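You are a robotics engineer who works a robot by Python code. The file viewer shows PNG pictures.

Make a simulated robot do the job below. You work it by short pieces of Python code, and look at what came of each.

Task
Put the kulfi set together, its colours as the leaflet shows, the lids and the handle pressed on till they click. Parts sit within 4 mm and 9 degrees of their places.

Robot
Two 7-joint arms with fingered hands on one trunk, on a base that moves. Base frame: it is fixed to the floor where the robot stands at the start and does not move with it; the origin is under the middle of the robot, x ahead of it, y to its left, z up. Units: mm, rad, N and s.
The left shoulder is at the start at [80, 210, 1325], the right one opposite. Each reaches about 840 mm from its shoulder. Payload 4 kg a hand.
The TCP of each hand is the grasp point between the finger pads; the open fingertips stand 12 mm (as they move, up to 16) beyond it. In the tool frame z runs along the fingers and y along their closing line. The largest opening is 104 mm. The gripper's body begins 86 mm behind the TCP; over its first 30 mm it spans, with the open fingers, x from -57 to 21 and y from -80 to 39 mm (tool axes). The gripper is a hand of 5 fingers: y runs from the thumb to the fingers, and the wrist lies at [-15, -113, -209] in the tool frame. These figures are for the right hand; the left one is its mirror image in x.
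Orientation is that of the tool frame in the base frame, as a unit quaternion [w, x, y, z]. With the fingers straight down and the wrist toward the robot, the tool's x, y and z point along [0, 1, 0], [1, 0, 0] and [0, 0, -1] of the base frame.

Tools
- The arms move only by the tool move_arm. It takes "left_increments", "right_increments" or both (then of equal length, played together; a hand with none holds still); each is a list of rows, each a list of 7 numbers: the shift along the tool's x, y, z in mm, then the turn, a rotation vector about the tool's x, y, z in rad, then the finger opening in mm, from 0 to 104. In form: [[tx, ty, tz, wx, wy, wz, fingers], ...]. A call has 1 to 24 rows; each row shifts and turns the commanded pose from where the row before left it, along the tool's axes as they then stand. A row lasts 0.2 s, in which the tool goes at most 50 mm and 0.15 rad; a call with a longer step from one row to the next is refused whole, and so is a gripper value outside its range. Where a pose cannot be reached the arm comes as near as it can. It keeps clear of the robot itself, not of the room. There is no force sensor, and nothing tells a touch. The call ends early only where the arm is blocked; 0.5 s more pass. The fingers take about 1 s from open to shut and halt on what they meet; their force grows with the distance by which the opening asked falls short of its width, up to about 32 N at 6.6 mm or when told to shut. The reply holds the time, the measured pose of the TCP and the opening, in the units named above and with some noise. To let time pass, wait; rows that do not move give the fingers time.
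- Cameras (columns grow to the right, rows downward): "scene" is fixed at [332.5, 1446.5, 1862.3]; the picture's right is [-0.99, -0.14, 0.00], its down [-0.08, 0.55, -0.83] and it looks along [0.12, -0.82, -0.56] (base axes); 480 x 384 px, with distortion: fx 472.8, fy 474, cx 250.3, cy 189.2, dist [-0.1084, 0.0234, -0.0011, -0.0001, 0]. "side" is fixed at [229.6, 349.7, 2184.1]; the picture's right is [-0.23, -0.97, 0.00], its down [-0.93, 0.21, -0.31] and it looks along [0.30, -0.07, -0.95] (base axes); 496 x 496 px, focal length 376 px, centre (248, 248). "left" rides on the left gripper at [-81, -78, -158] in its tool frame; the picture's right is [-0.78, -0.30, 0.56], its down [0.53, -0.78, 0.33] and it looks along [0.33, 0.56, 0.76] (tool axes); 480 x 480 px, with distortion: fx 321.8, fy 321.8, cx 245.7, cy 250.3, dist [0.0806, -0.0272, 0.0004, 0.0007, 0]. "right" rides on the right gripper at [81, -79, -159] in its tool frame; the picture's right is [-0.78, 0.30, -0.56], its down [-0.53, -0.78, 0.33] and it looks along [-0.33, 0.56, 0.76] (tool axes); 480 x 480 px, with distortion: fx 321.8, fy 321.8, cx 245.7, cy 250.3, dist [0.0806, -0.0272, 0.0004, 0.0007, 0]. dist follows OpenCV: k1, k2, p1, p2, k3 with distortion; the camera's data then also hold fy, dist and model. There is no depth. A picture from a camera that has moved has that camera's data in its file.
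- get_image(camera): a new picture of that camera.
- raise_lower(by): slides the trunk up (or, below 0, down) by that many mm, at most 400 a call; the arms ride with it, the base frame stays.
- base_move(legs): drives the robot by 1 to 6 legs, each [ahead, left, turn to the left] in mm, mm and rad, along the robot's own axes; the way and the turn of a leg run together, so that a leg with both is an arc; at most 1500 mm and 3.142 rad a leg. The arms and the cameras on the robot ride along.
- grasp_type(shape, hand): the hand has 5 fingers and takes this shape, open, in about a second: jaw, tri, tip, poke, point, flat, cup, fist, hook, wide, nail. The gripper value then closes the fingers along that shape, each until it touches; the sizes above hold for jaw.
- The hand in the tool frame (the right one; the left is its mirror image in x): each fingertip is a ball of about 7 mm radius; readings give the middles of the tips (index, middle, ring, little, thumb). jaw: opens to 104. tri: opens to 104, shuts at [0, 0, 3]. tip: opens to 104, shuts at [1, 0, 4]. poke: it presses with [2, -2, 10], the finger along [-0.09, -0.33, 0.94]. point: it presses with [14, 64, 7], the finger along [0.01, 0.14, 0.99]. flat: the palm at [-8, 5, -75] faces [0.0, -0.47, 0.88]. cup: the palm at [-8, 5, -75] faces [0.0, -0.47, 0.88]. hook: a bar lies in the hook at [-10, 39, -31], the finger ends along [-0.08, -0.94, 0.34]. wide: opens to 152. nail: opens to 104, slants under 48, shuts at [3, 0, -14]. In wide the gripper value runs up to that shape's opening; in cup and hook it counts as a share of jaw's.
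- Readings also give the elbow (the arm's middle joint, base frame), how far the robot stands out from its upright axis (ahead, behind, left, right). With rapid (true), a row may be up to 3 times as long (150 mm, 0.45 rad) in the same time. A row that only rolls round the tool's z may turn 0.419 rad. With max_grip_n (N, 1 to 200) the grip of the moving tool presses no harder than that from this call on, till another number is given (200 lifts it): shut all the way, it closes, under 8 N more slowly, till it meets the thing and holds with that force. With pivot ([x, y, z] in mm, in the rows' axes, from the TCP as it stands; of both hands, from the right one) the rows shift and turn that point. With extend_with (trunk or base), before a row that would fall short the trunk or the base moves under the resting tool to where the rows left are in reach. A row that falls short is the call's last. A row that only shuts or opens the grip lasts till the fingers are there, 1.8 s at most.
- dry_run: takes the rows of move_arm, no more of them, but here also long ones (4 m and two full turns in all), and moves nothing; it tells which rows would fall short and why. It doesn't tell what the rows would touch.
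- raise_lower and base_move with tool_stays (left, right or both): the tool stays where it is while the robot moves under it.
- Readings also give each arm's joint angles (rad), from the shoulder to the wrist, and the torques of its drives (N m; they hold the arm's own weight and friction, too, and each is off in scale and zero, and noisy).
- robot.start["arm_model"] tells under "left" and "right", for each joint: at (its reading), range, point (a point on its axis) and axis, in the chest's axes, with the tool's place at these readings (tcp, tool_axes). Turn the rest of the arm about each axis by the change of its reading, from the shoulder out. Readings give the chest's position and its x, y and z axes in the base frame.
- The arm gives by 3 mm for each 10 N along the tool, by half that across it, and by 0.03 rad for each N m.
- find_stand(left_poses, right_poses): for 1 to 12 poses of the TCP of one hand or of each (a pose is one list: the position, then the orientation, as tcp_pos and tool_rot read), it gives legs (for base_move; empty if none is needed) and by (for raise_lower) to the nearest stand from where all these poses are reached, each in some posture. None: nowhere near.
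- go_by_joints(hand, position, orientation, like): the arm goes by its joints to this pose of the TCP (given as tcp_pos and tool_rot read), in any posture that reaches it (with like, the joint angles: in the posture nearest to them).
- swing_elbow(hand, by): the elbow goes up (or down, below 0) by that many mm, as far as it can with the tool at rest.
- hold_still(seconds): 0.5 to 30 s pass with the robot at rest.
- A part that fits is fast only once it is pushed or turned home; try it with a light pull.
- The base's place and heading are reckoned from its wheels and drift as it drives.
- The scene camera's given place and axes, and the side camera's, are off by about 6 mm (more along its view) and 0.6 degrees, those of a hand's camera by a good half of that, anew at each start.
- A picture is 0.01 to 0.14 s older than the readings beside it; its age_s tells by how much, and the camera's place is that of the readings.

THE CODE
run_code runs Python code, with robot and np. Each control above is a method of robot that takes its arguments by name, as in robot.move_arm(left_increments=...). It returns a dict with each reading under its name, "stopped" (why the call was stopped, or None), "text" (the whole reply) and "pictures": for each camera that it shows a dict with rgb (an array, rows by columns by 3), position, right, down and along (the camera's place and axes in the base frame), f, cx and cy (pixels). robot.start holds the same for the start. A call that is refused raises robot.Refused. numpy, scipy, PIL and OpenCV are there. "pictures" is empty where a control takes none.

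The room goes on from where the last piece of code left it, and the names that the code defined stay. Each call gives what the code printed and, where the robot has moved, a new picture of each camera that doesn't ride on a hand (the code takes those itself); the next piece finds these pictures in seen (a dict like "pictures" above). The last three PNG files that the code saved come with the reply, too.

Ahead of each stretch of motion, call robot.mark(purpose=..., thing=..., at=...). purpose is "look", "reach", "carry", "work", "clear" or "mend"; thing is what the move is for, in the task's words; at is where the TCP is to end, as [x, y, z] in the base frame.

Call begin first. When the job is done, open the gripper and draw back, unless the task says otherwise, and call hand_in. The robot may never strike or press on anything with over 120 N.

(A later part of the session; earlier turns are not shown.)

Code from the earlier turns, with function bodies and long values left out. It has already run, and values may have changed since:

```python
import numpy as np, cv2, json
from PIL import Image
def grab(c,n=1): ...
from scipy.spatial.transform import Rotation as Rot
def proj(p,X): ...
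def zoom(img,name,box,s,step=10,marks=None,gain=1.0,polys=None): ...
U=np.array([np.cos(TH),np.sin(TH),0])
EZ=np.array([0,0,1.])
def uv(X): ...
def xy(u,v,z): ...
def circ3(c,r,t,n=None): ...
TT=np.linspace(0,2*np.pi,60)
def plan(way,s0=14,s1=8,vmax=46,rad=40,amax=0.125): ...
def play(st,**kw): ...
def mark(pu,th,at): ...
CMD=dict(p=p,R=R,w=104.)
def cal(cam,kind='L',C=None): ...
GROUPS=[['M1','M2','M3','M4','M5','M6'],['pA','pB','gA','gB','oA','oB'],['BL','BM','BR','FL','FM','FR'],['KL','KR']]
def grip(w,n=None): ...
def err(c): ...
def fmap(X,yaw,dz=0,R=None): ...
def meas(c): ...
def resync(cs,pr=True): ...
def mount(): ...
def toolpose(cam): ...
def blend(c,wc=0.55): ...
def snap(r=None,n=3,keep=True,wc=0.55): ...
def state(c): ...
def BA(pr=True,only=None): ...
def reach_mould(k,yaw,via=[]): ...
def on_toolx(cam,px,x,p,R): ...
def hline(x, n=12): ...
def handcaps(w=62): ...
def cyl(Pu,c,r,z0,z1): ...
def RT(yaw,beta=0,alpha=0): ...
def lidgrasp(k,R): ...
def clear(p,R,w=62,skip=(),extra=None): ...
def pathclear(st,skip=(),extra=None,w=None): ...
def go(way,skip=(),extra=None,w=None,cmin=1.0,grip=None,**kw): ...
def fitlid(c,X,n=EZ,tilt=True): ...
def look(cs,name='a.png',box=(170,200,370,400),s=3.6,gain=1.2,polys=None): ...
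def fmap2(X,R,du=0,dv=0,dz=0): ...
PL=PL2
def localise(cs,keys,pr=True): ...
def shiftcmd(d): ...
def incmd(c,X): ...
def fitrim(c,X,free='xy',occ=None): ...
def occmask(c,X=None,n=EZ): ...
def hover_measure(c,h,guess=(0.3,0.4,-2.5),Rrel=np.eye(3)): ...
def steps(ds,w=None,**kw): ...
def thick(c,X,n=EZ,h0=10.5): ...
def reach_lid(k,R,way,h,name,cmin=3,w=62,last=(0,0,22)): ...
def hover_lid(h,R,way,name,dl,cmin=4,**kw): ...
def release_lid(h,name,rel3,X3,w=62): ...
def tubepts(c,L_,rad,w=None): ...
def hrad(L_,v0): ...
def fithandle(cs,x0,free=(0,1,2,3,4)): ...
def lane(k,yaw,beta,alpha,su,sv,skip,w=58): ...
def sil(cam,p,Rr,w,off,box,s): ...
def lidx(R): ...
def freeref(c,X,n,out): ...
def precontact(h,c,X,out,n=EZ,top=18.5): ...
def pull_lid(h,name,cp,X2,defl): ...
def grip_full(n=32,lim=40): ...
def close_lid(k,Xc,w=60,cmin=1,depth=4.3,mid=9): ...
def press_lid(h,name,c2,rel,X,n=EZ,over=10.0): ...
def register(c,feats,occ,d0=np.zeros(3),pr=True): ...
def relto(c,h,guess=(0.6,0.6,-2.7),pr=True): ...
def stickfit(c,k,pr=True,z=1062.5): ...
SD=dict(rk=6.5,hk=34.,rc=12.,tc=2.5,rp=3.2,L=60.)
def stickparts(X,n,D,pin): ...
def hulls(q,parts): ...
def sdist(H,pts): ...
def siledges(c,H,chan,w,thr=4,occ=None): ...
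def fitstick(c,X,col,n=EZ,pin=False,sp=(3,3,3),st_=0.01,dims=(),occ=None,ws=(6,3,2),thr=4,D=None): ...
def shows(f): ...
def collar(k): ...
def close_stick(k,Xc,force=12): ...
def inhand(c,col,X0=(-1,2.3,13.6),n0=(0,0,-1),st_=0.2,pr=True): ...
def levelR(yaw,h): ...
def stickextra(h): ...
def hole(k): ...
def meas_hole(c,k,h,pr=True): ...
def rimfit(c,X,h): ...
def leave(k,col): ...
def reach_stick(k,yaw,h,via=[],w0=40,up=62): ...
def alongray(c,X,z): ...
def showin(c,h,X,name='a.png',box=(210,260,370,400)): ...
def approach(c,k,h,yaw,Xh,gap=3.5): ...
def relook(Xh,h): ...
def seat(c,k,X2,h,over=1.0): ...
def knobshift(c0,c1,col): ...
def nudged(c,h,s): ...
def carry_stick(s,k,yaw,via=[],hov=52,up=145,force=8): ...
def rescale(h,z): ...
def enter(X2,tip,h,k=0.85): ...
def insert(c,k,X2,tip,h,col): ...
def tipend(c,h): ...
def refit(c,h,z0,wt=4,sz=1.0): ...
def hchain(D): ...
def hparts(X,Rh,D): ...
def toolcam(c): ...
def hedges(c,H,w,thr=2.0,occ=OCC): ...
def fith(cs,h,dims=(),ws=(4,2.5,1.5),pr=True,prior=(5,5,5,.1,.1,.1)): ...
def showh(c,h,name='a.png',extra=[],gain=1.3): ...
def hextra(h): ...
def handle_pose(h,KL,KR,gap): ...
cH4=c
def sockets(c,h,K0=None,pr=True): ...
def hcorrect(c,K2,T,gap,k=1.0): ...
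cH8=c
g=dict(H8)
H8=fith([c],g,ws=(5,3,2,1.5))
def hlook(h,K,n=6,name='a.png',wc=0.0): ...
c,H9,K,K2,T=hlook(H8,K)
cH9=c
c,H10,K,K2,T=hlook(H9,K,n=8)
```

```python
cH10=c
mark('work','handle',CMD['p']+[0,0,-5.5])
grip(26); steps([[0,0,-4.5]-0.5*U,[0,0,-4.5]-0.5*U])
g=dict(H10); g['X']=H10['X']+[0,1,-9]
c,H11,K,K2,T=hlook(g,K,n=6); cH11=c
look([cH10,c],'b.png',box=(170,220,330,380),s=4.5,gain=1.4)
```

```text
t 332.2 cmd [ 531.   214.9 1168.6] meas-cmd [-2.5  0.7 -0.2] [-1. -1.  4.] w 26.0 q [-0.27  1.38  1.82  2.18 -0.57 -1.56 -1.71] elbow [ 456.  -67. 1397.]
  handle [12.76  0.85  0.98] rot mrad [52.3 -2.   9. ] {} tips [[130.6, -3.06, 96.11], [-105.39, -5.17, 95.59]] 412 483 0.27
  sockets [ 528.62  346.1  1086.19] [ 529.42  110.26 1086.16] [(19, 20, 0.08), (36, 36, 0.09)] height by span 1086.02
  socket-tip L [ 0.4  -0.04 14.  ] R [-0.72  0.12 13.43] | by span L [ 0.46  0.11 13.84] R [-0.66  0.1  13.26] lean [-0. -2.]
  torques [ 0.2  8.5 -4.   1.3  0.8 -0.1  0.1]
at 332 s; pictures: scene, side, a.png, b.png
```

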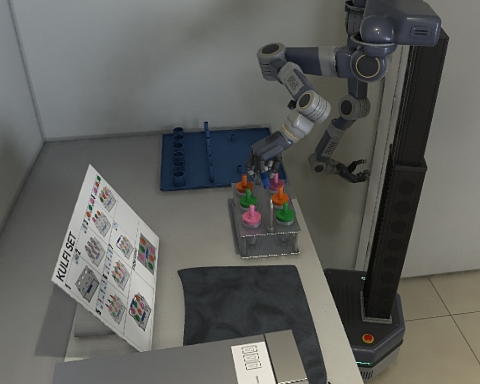

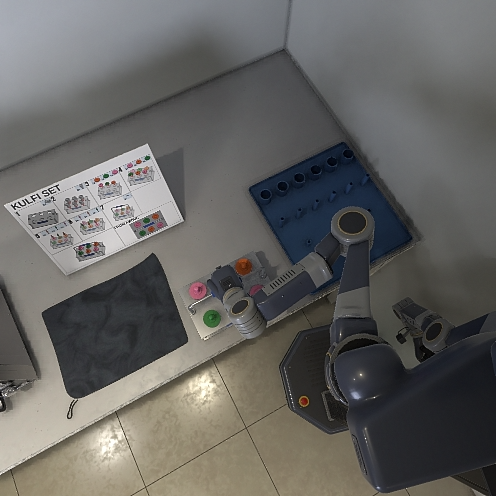

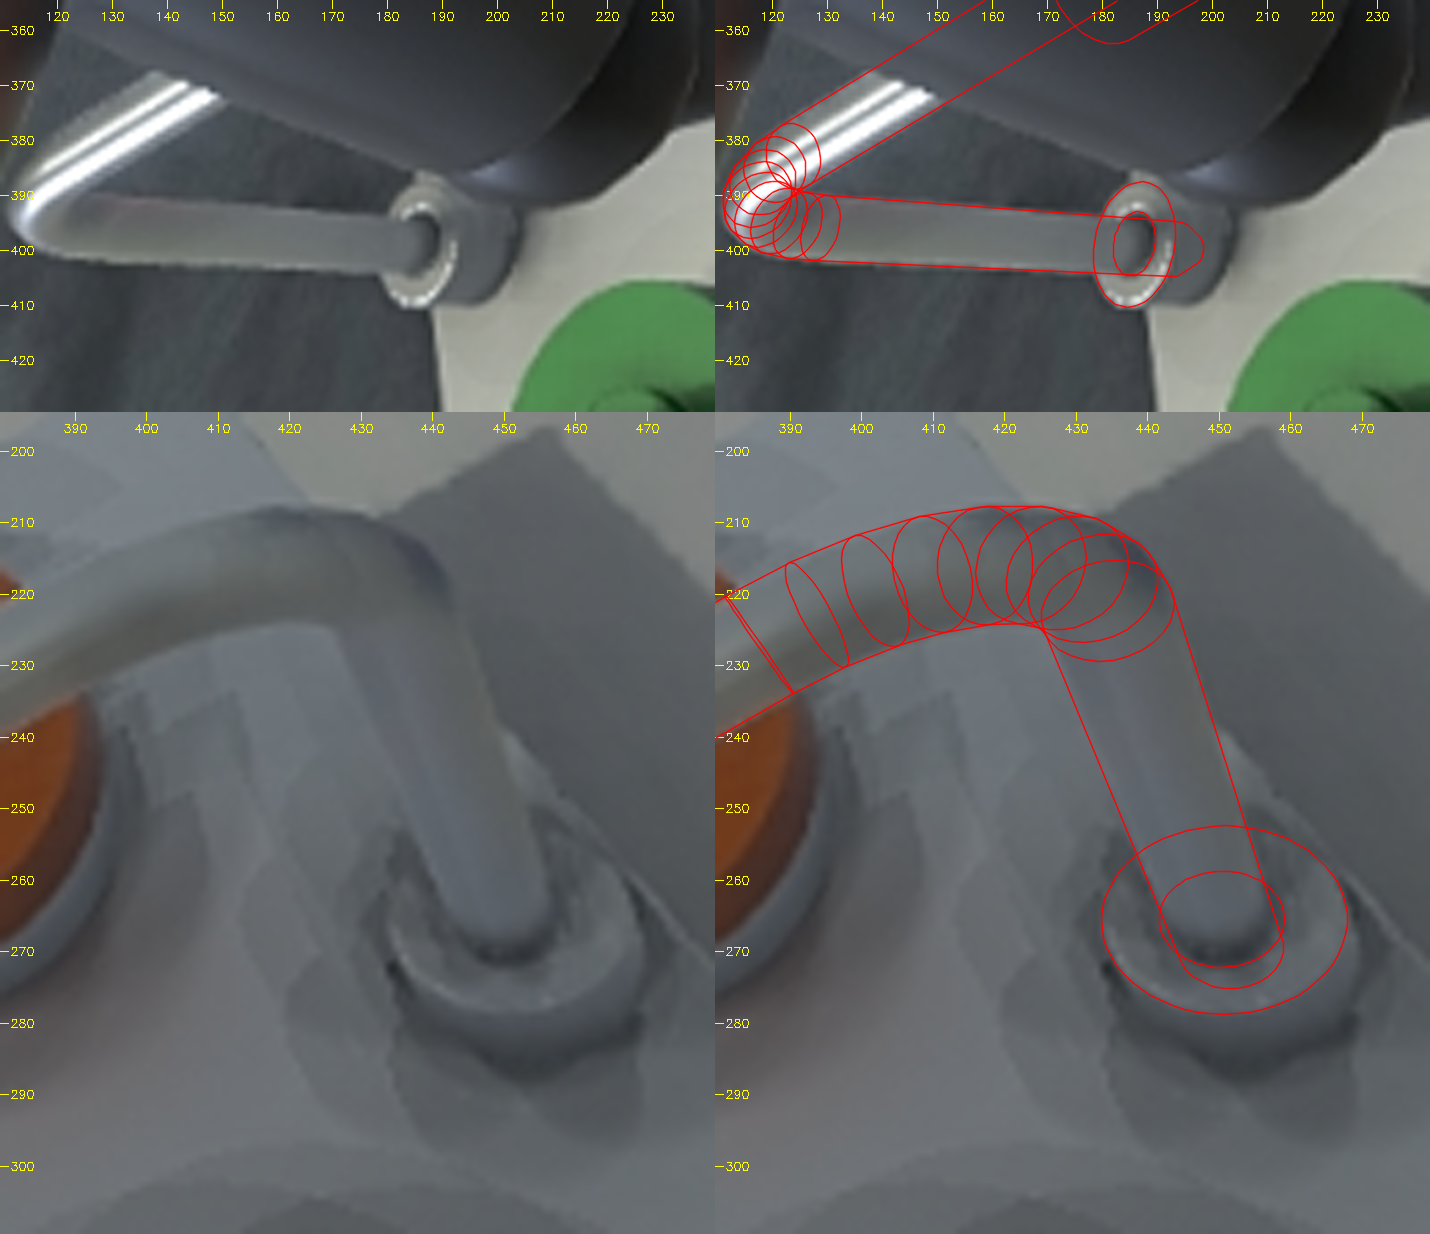

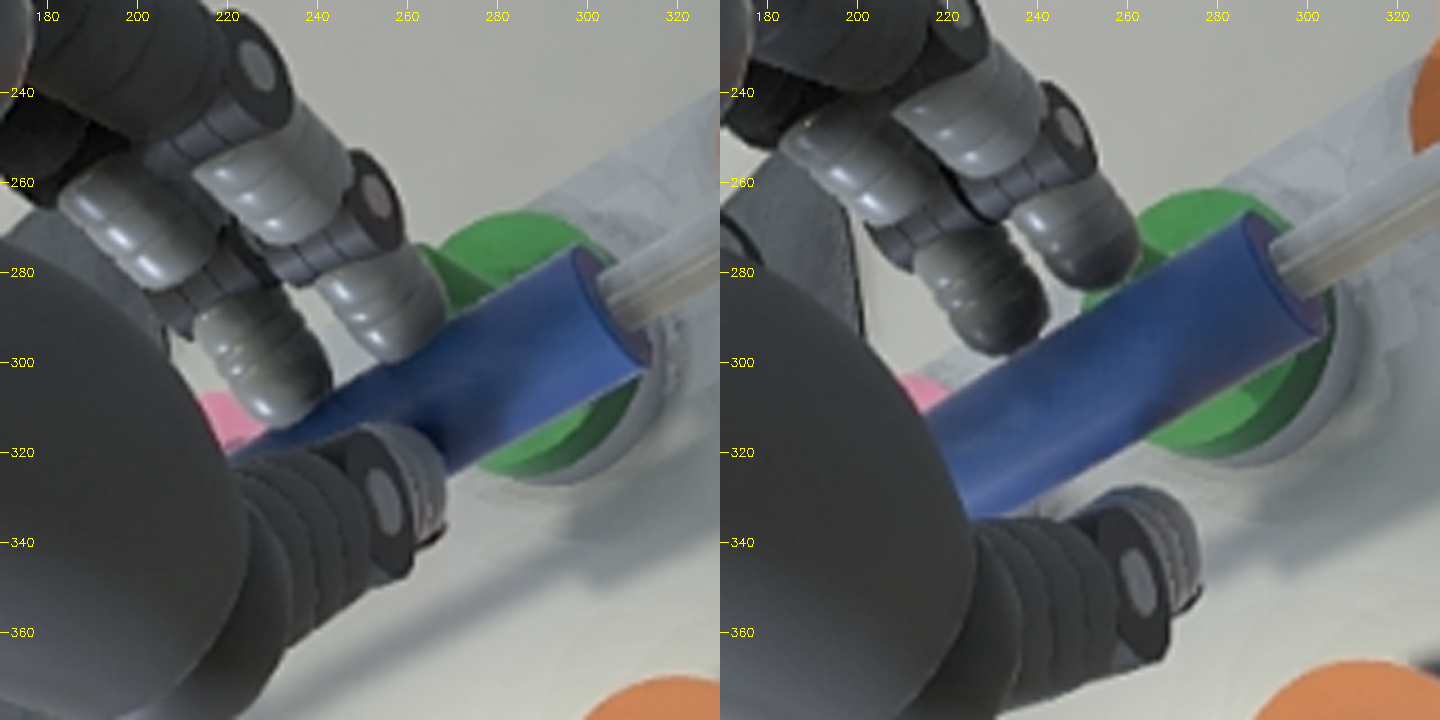

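```python
r=grip_full(12,lim=19); print(r['left_width'])
steps([[0,0,1.8]+0.8*U,[0,0,1.7]])
c,H12,K,K2,T=hlook(H11,K,n=8); cH12=c
look([cH11,c],'b.png',box=(170,220,330,380),s=4.5,gain=1.4)
```

```text
11.5
t 334.2 cmd [ 531.8  214.9 1172.1] meas-cmd [-2.6  0.6 -2.7] [-1.  2.  3.] w 10.3 q [-0.27  1.38  1.82  2.17 -0.58 -1.56 -1.7 ] elbow [ 456.  -67. 1397.]
  handle [12.74 -0.15  1.59] rot mrad [49.5 -1.7  8.4] {} tips [[130.6, -3.86, 96.7], [-105.39, -5.84, 96.25]] 412 482 0.29
  sockets [ 528.52  346.7  1086.19] [ 529.25  110.15 1086.16] [(29, 29, 0.12), (36, 36, 0.09)] height by span 1086.73
  socket-tip L [ 0.48  0.65 13.55] R [-0.63  0.1  13.22] | by span L [ 0.28  0.16 14.1 ] R [-0.82  0.15 13.77] lean [ 0. -1.]
  torques [ 1.  10.7 -6.8  1.9  2.   0.   0.3]
at 334 s; pictures: scene, side, a.png, b.png
```

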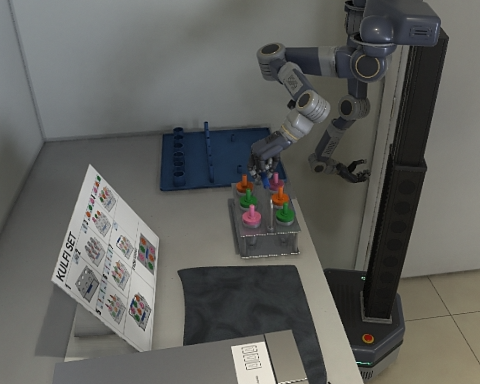

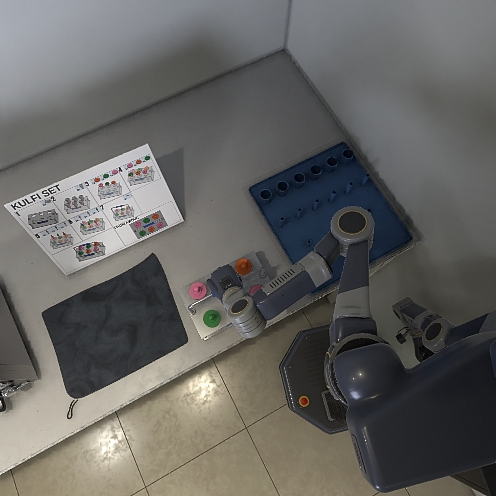

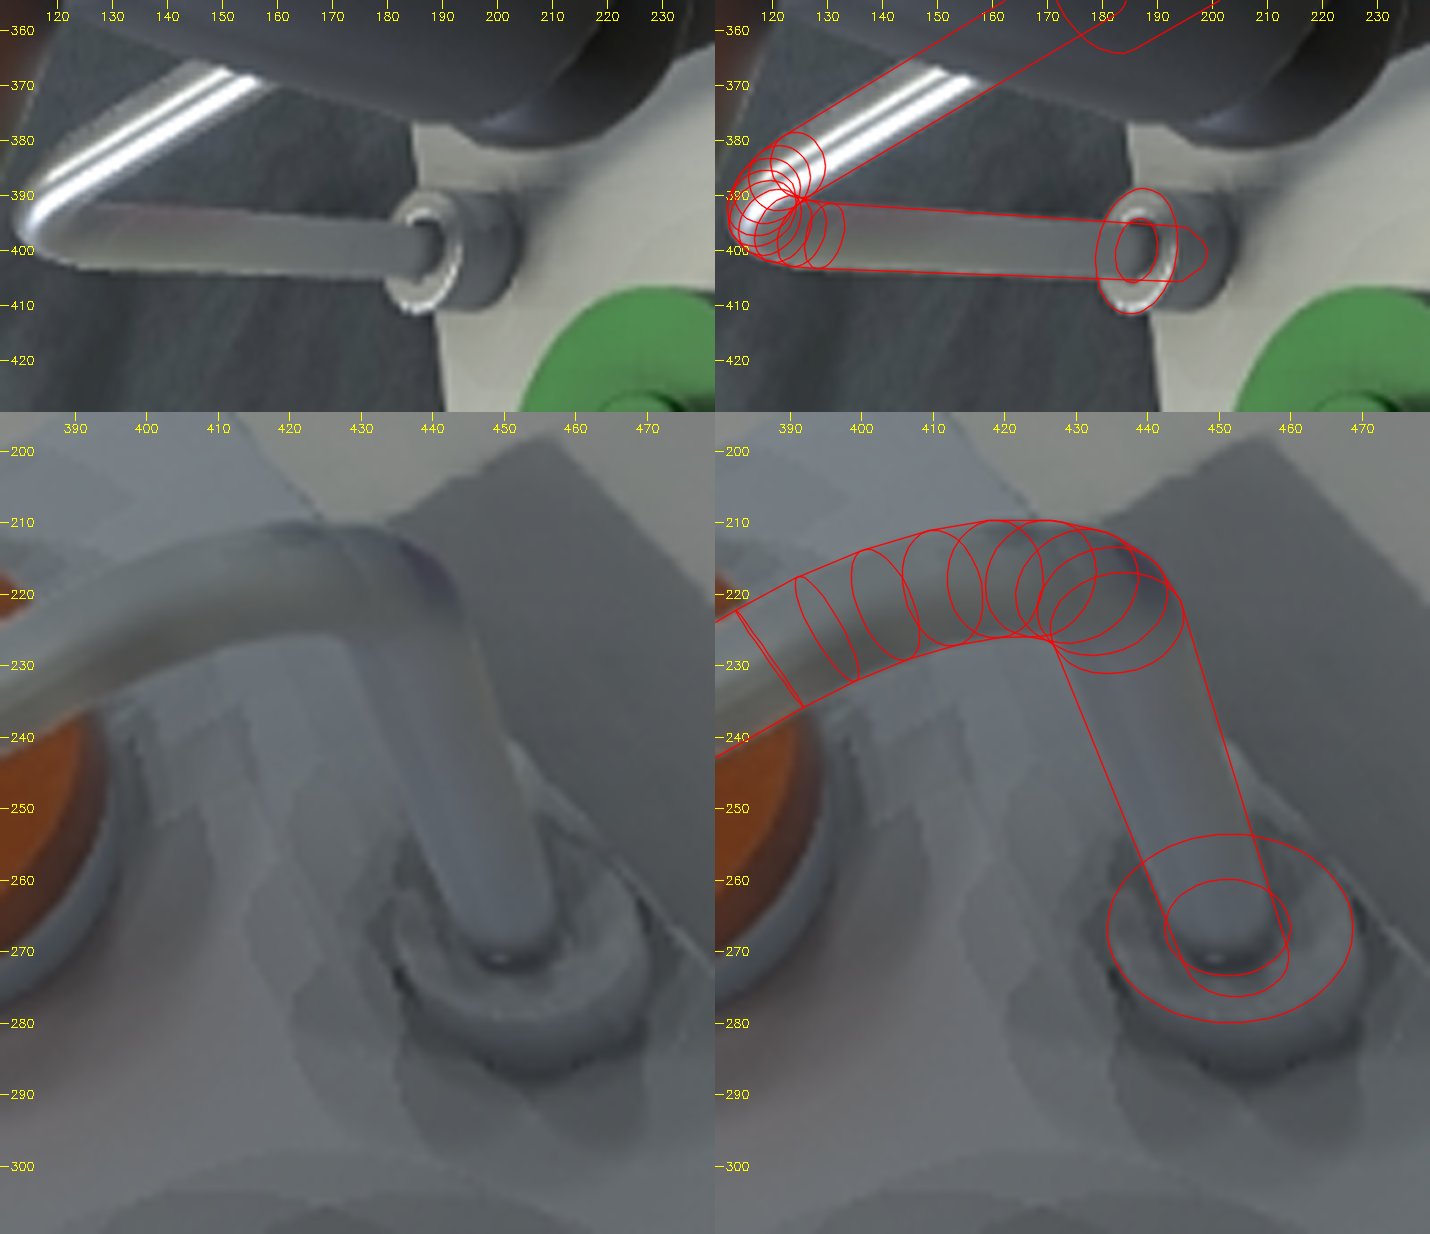

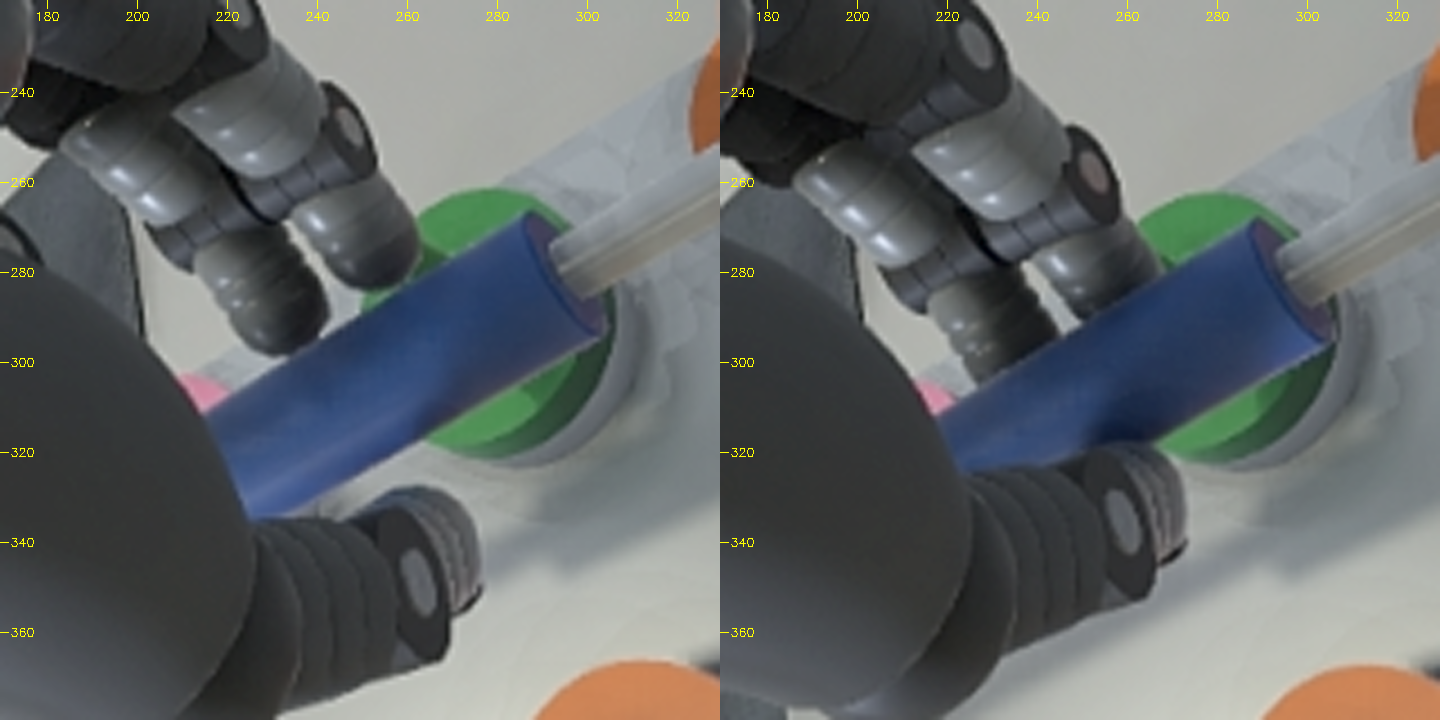

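```python
end=xy(510,10,1245); mark('clear','handle',end)
play([(CMD['p']+[0,0,-3],CMD['R'],0)]); grip(44)
# the handle now stands on the stand: keep the hand's way clear of it too
Hc=np.vstack([np.c_[np.full(50,530.),np.linspace(110,346,50),np.full(50,1167.)]])
way=[(CMD['p']+[0,0,62],CMD['R'],50,30),(end,RT(-5),70)]
st=plan(way,s0=10,s1=9); P_,r_,nm=handcaps(44)
print([round(float((np.linalg.norm(uv(p_+handcaps(w_)[0]@R_.T)[:,None]-Hc[None],axis=2).min(1)-handcaps(w_)[1]-8.5).min()),1) for p_,R_,w_ in st])
go(way,s0=10,s1=9,cmin=10)
c=snap(n=6); state(c)
sc=grab('scene',8); sd=grab('side',8)
a=zoom(sc['rgb'],None,(215,160,315,265),7,step=20,gain=1.3); b=zoom(sd['rgb'],None,(175,240,290,345),7,step=20,gain=1.3)
Image.fromarray(np.hstack([a,b])).save('a.png')
Image.fromarray(zoom(c['rgb'],None,(0,0,480,480),2.2,step=40,gain=1.1)).save('b.png')
```

```text
[13.0, 25.8, 49.0, 56.0, 57.2, 60.6, 72.7, 86.8, 98.5, 106.3]
  rows 10 clearance (38.3, 'stkFM', 'tip', 0)
t 339.6 cmd [ 510.   10. 1245.] meas-cmd [-1.2  0.5 -0.2] [ 4. -6.  7.] w 70.3 q [-1.24  1.53  1.5   2.35 -1.06 -1.26 -0.99] elbow [ 209. -199. 1433.]
at 340 s; pictures: scene, side, a.png, b.png
```

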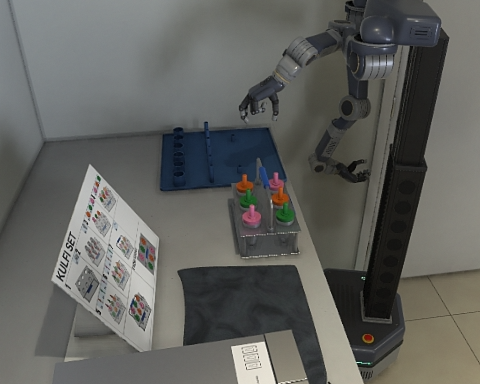

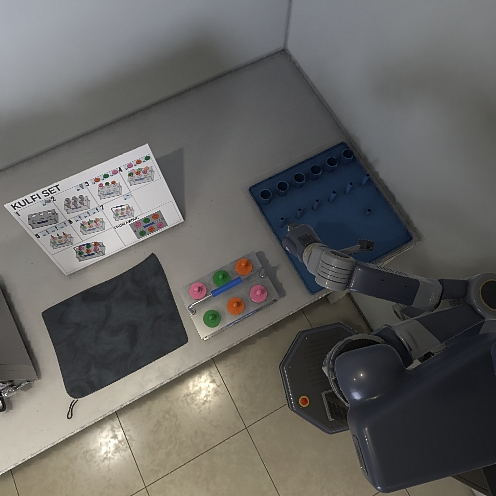

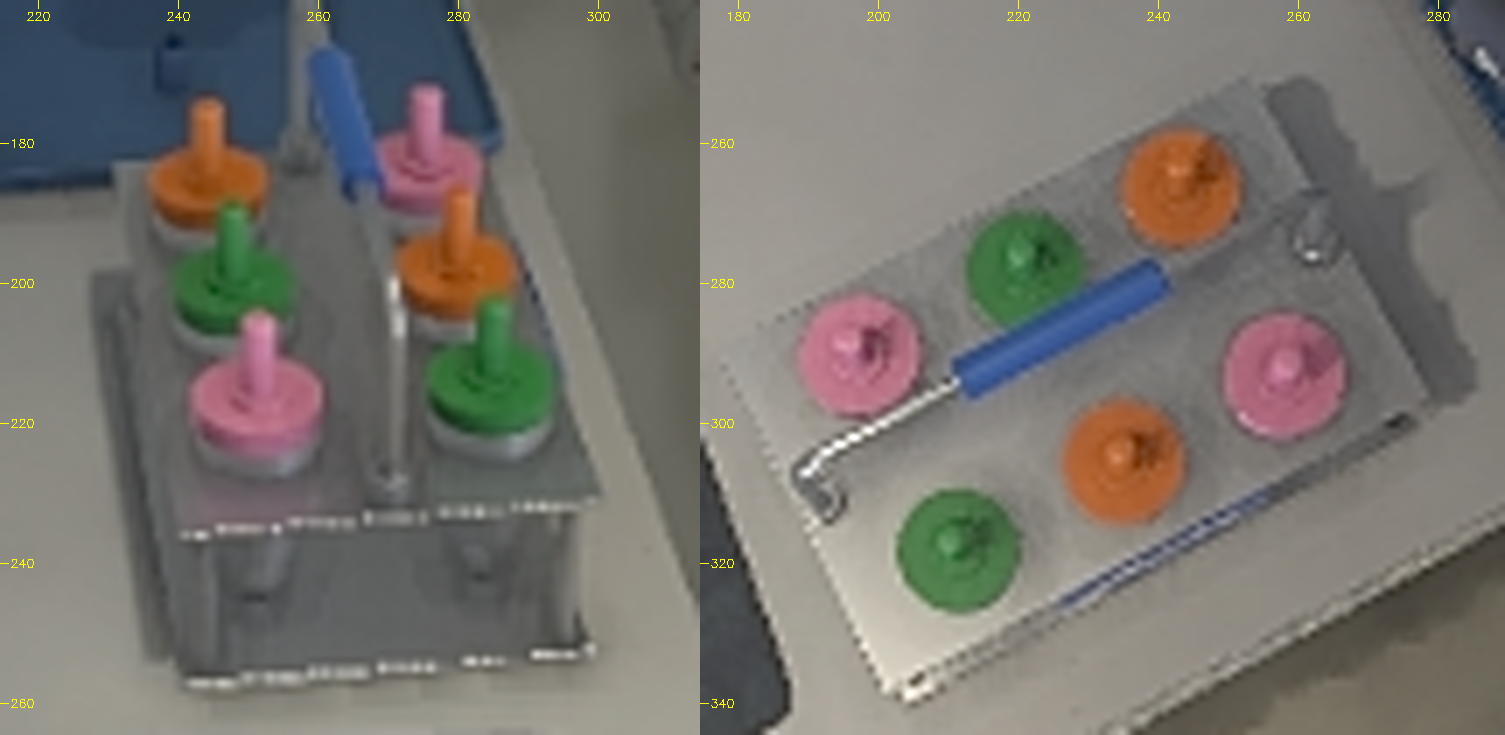

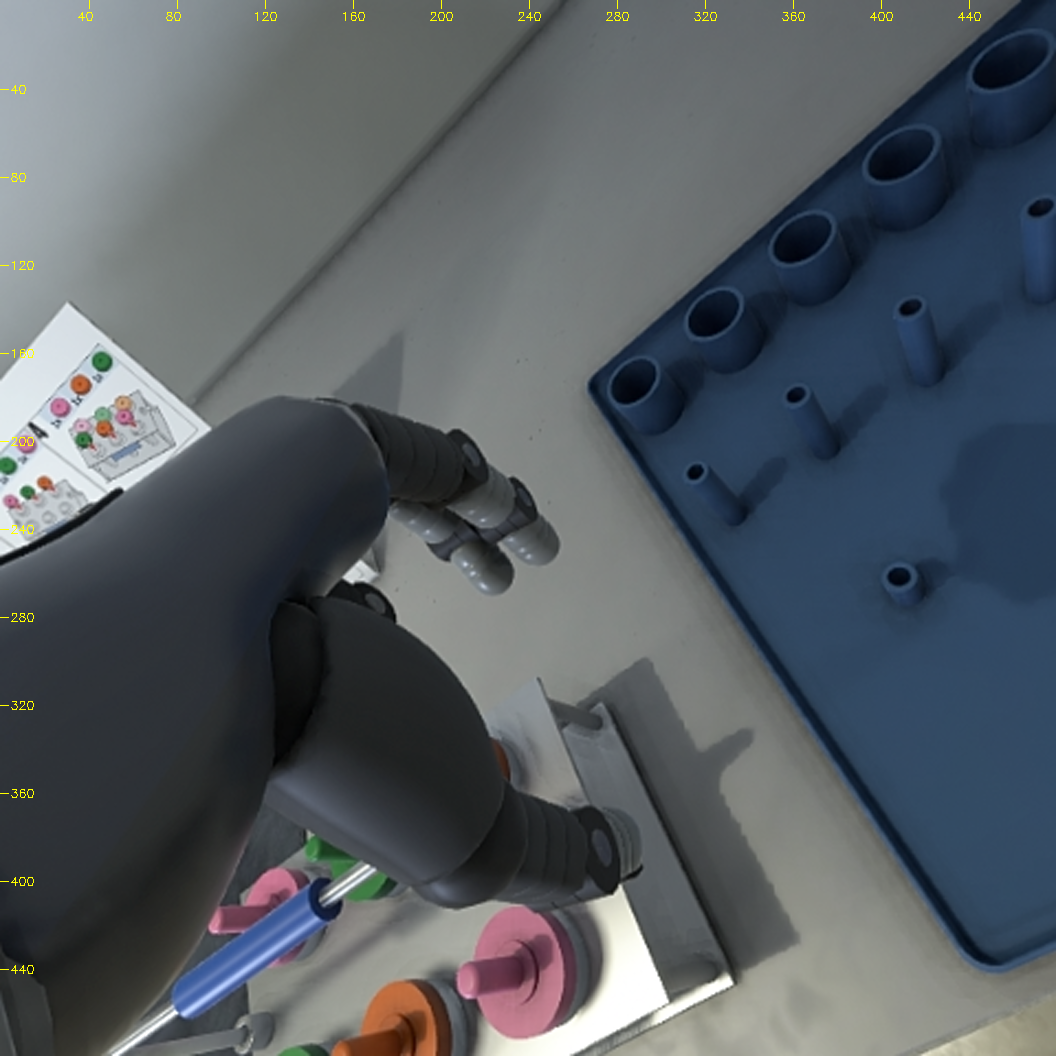

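```python
def outl(q,d=np.zeros(2)):
    o=[]
    for k in GROUPS[2]:
        X=hole(k); o+=[np.vstack([a,a[:1]])+d for a in hulls(q,stickparts(X+[0,0,3],EZ,SD,False))]+[proj(q,circ3(X,25,TT))+d]
    return o
a=zoom(sc['rgb'],None,(225,160,305,240),9,step=20,gain=1.3,polys=outl(sc,np.array([-0.7,0.0])))
b=zoom(sd['rgb'],None,(120,195,180,255),12,step=20,gain=1.0)
Image.fromarray(np.hstack([a,b])).save('a.png')
Image.fromarray(np.hstack([zoom(cH4['rgb'],None,(60,120,260,240),4,step=20,gain=1.0),zoom(c['rgb'],None,(100,360,300,480),4,step=20,gain=1.1,polys=outl(cal(c)))])).save('b.png')
```

```text
at 340 s; pictures: a.png, b.png
```

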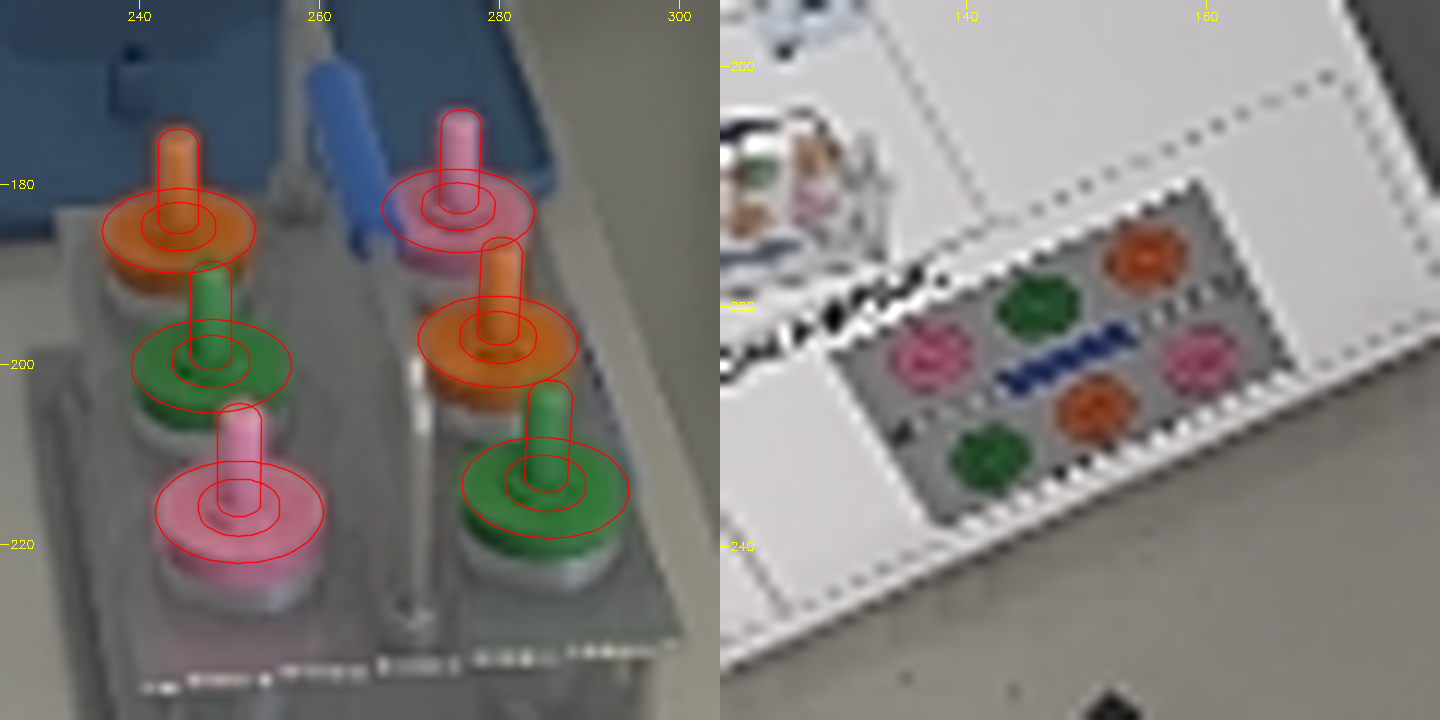

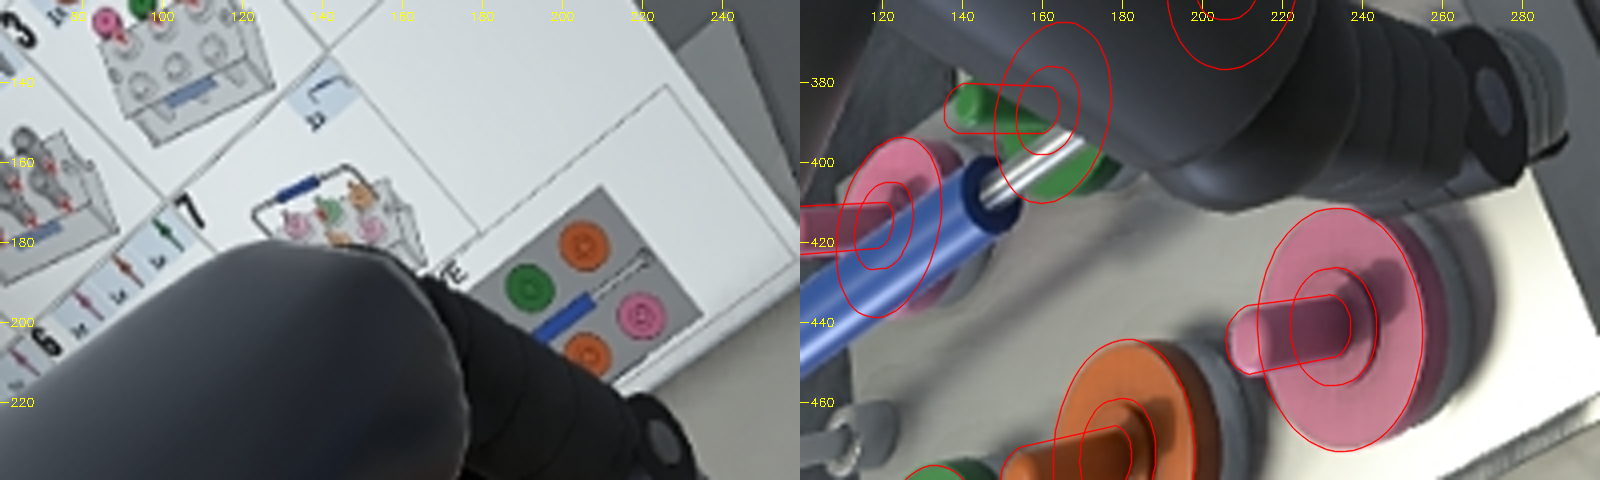

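Request:
hand_in()

```text
Handed in.
```

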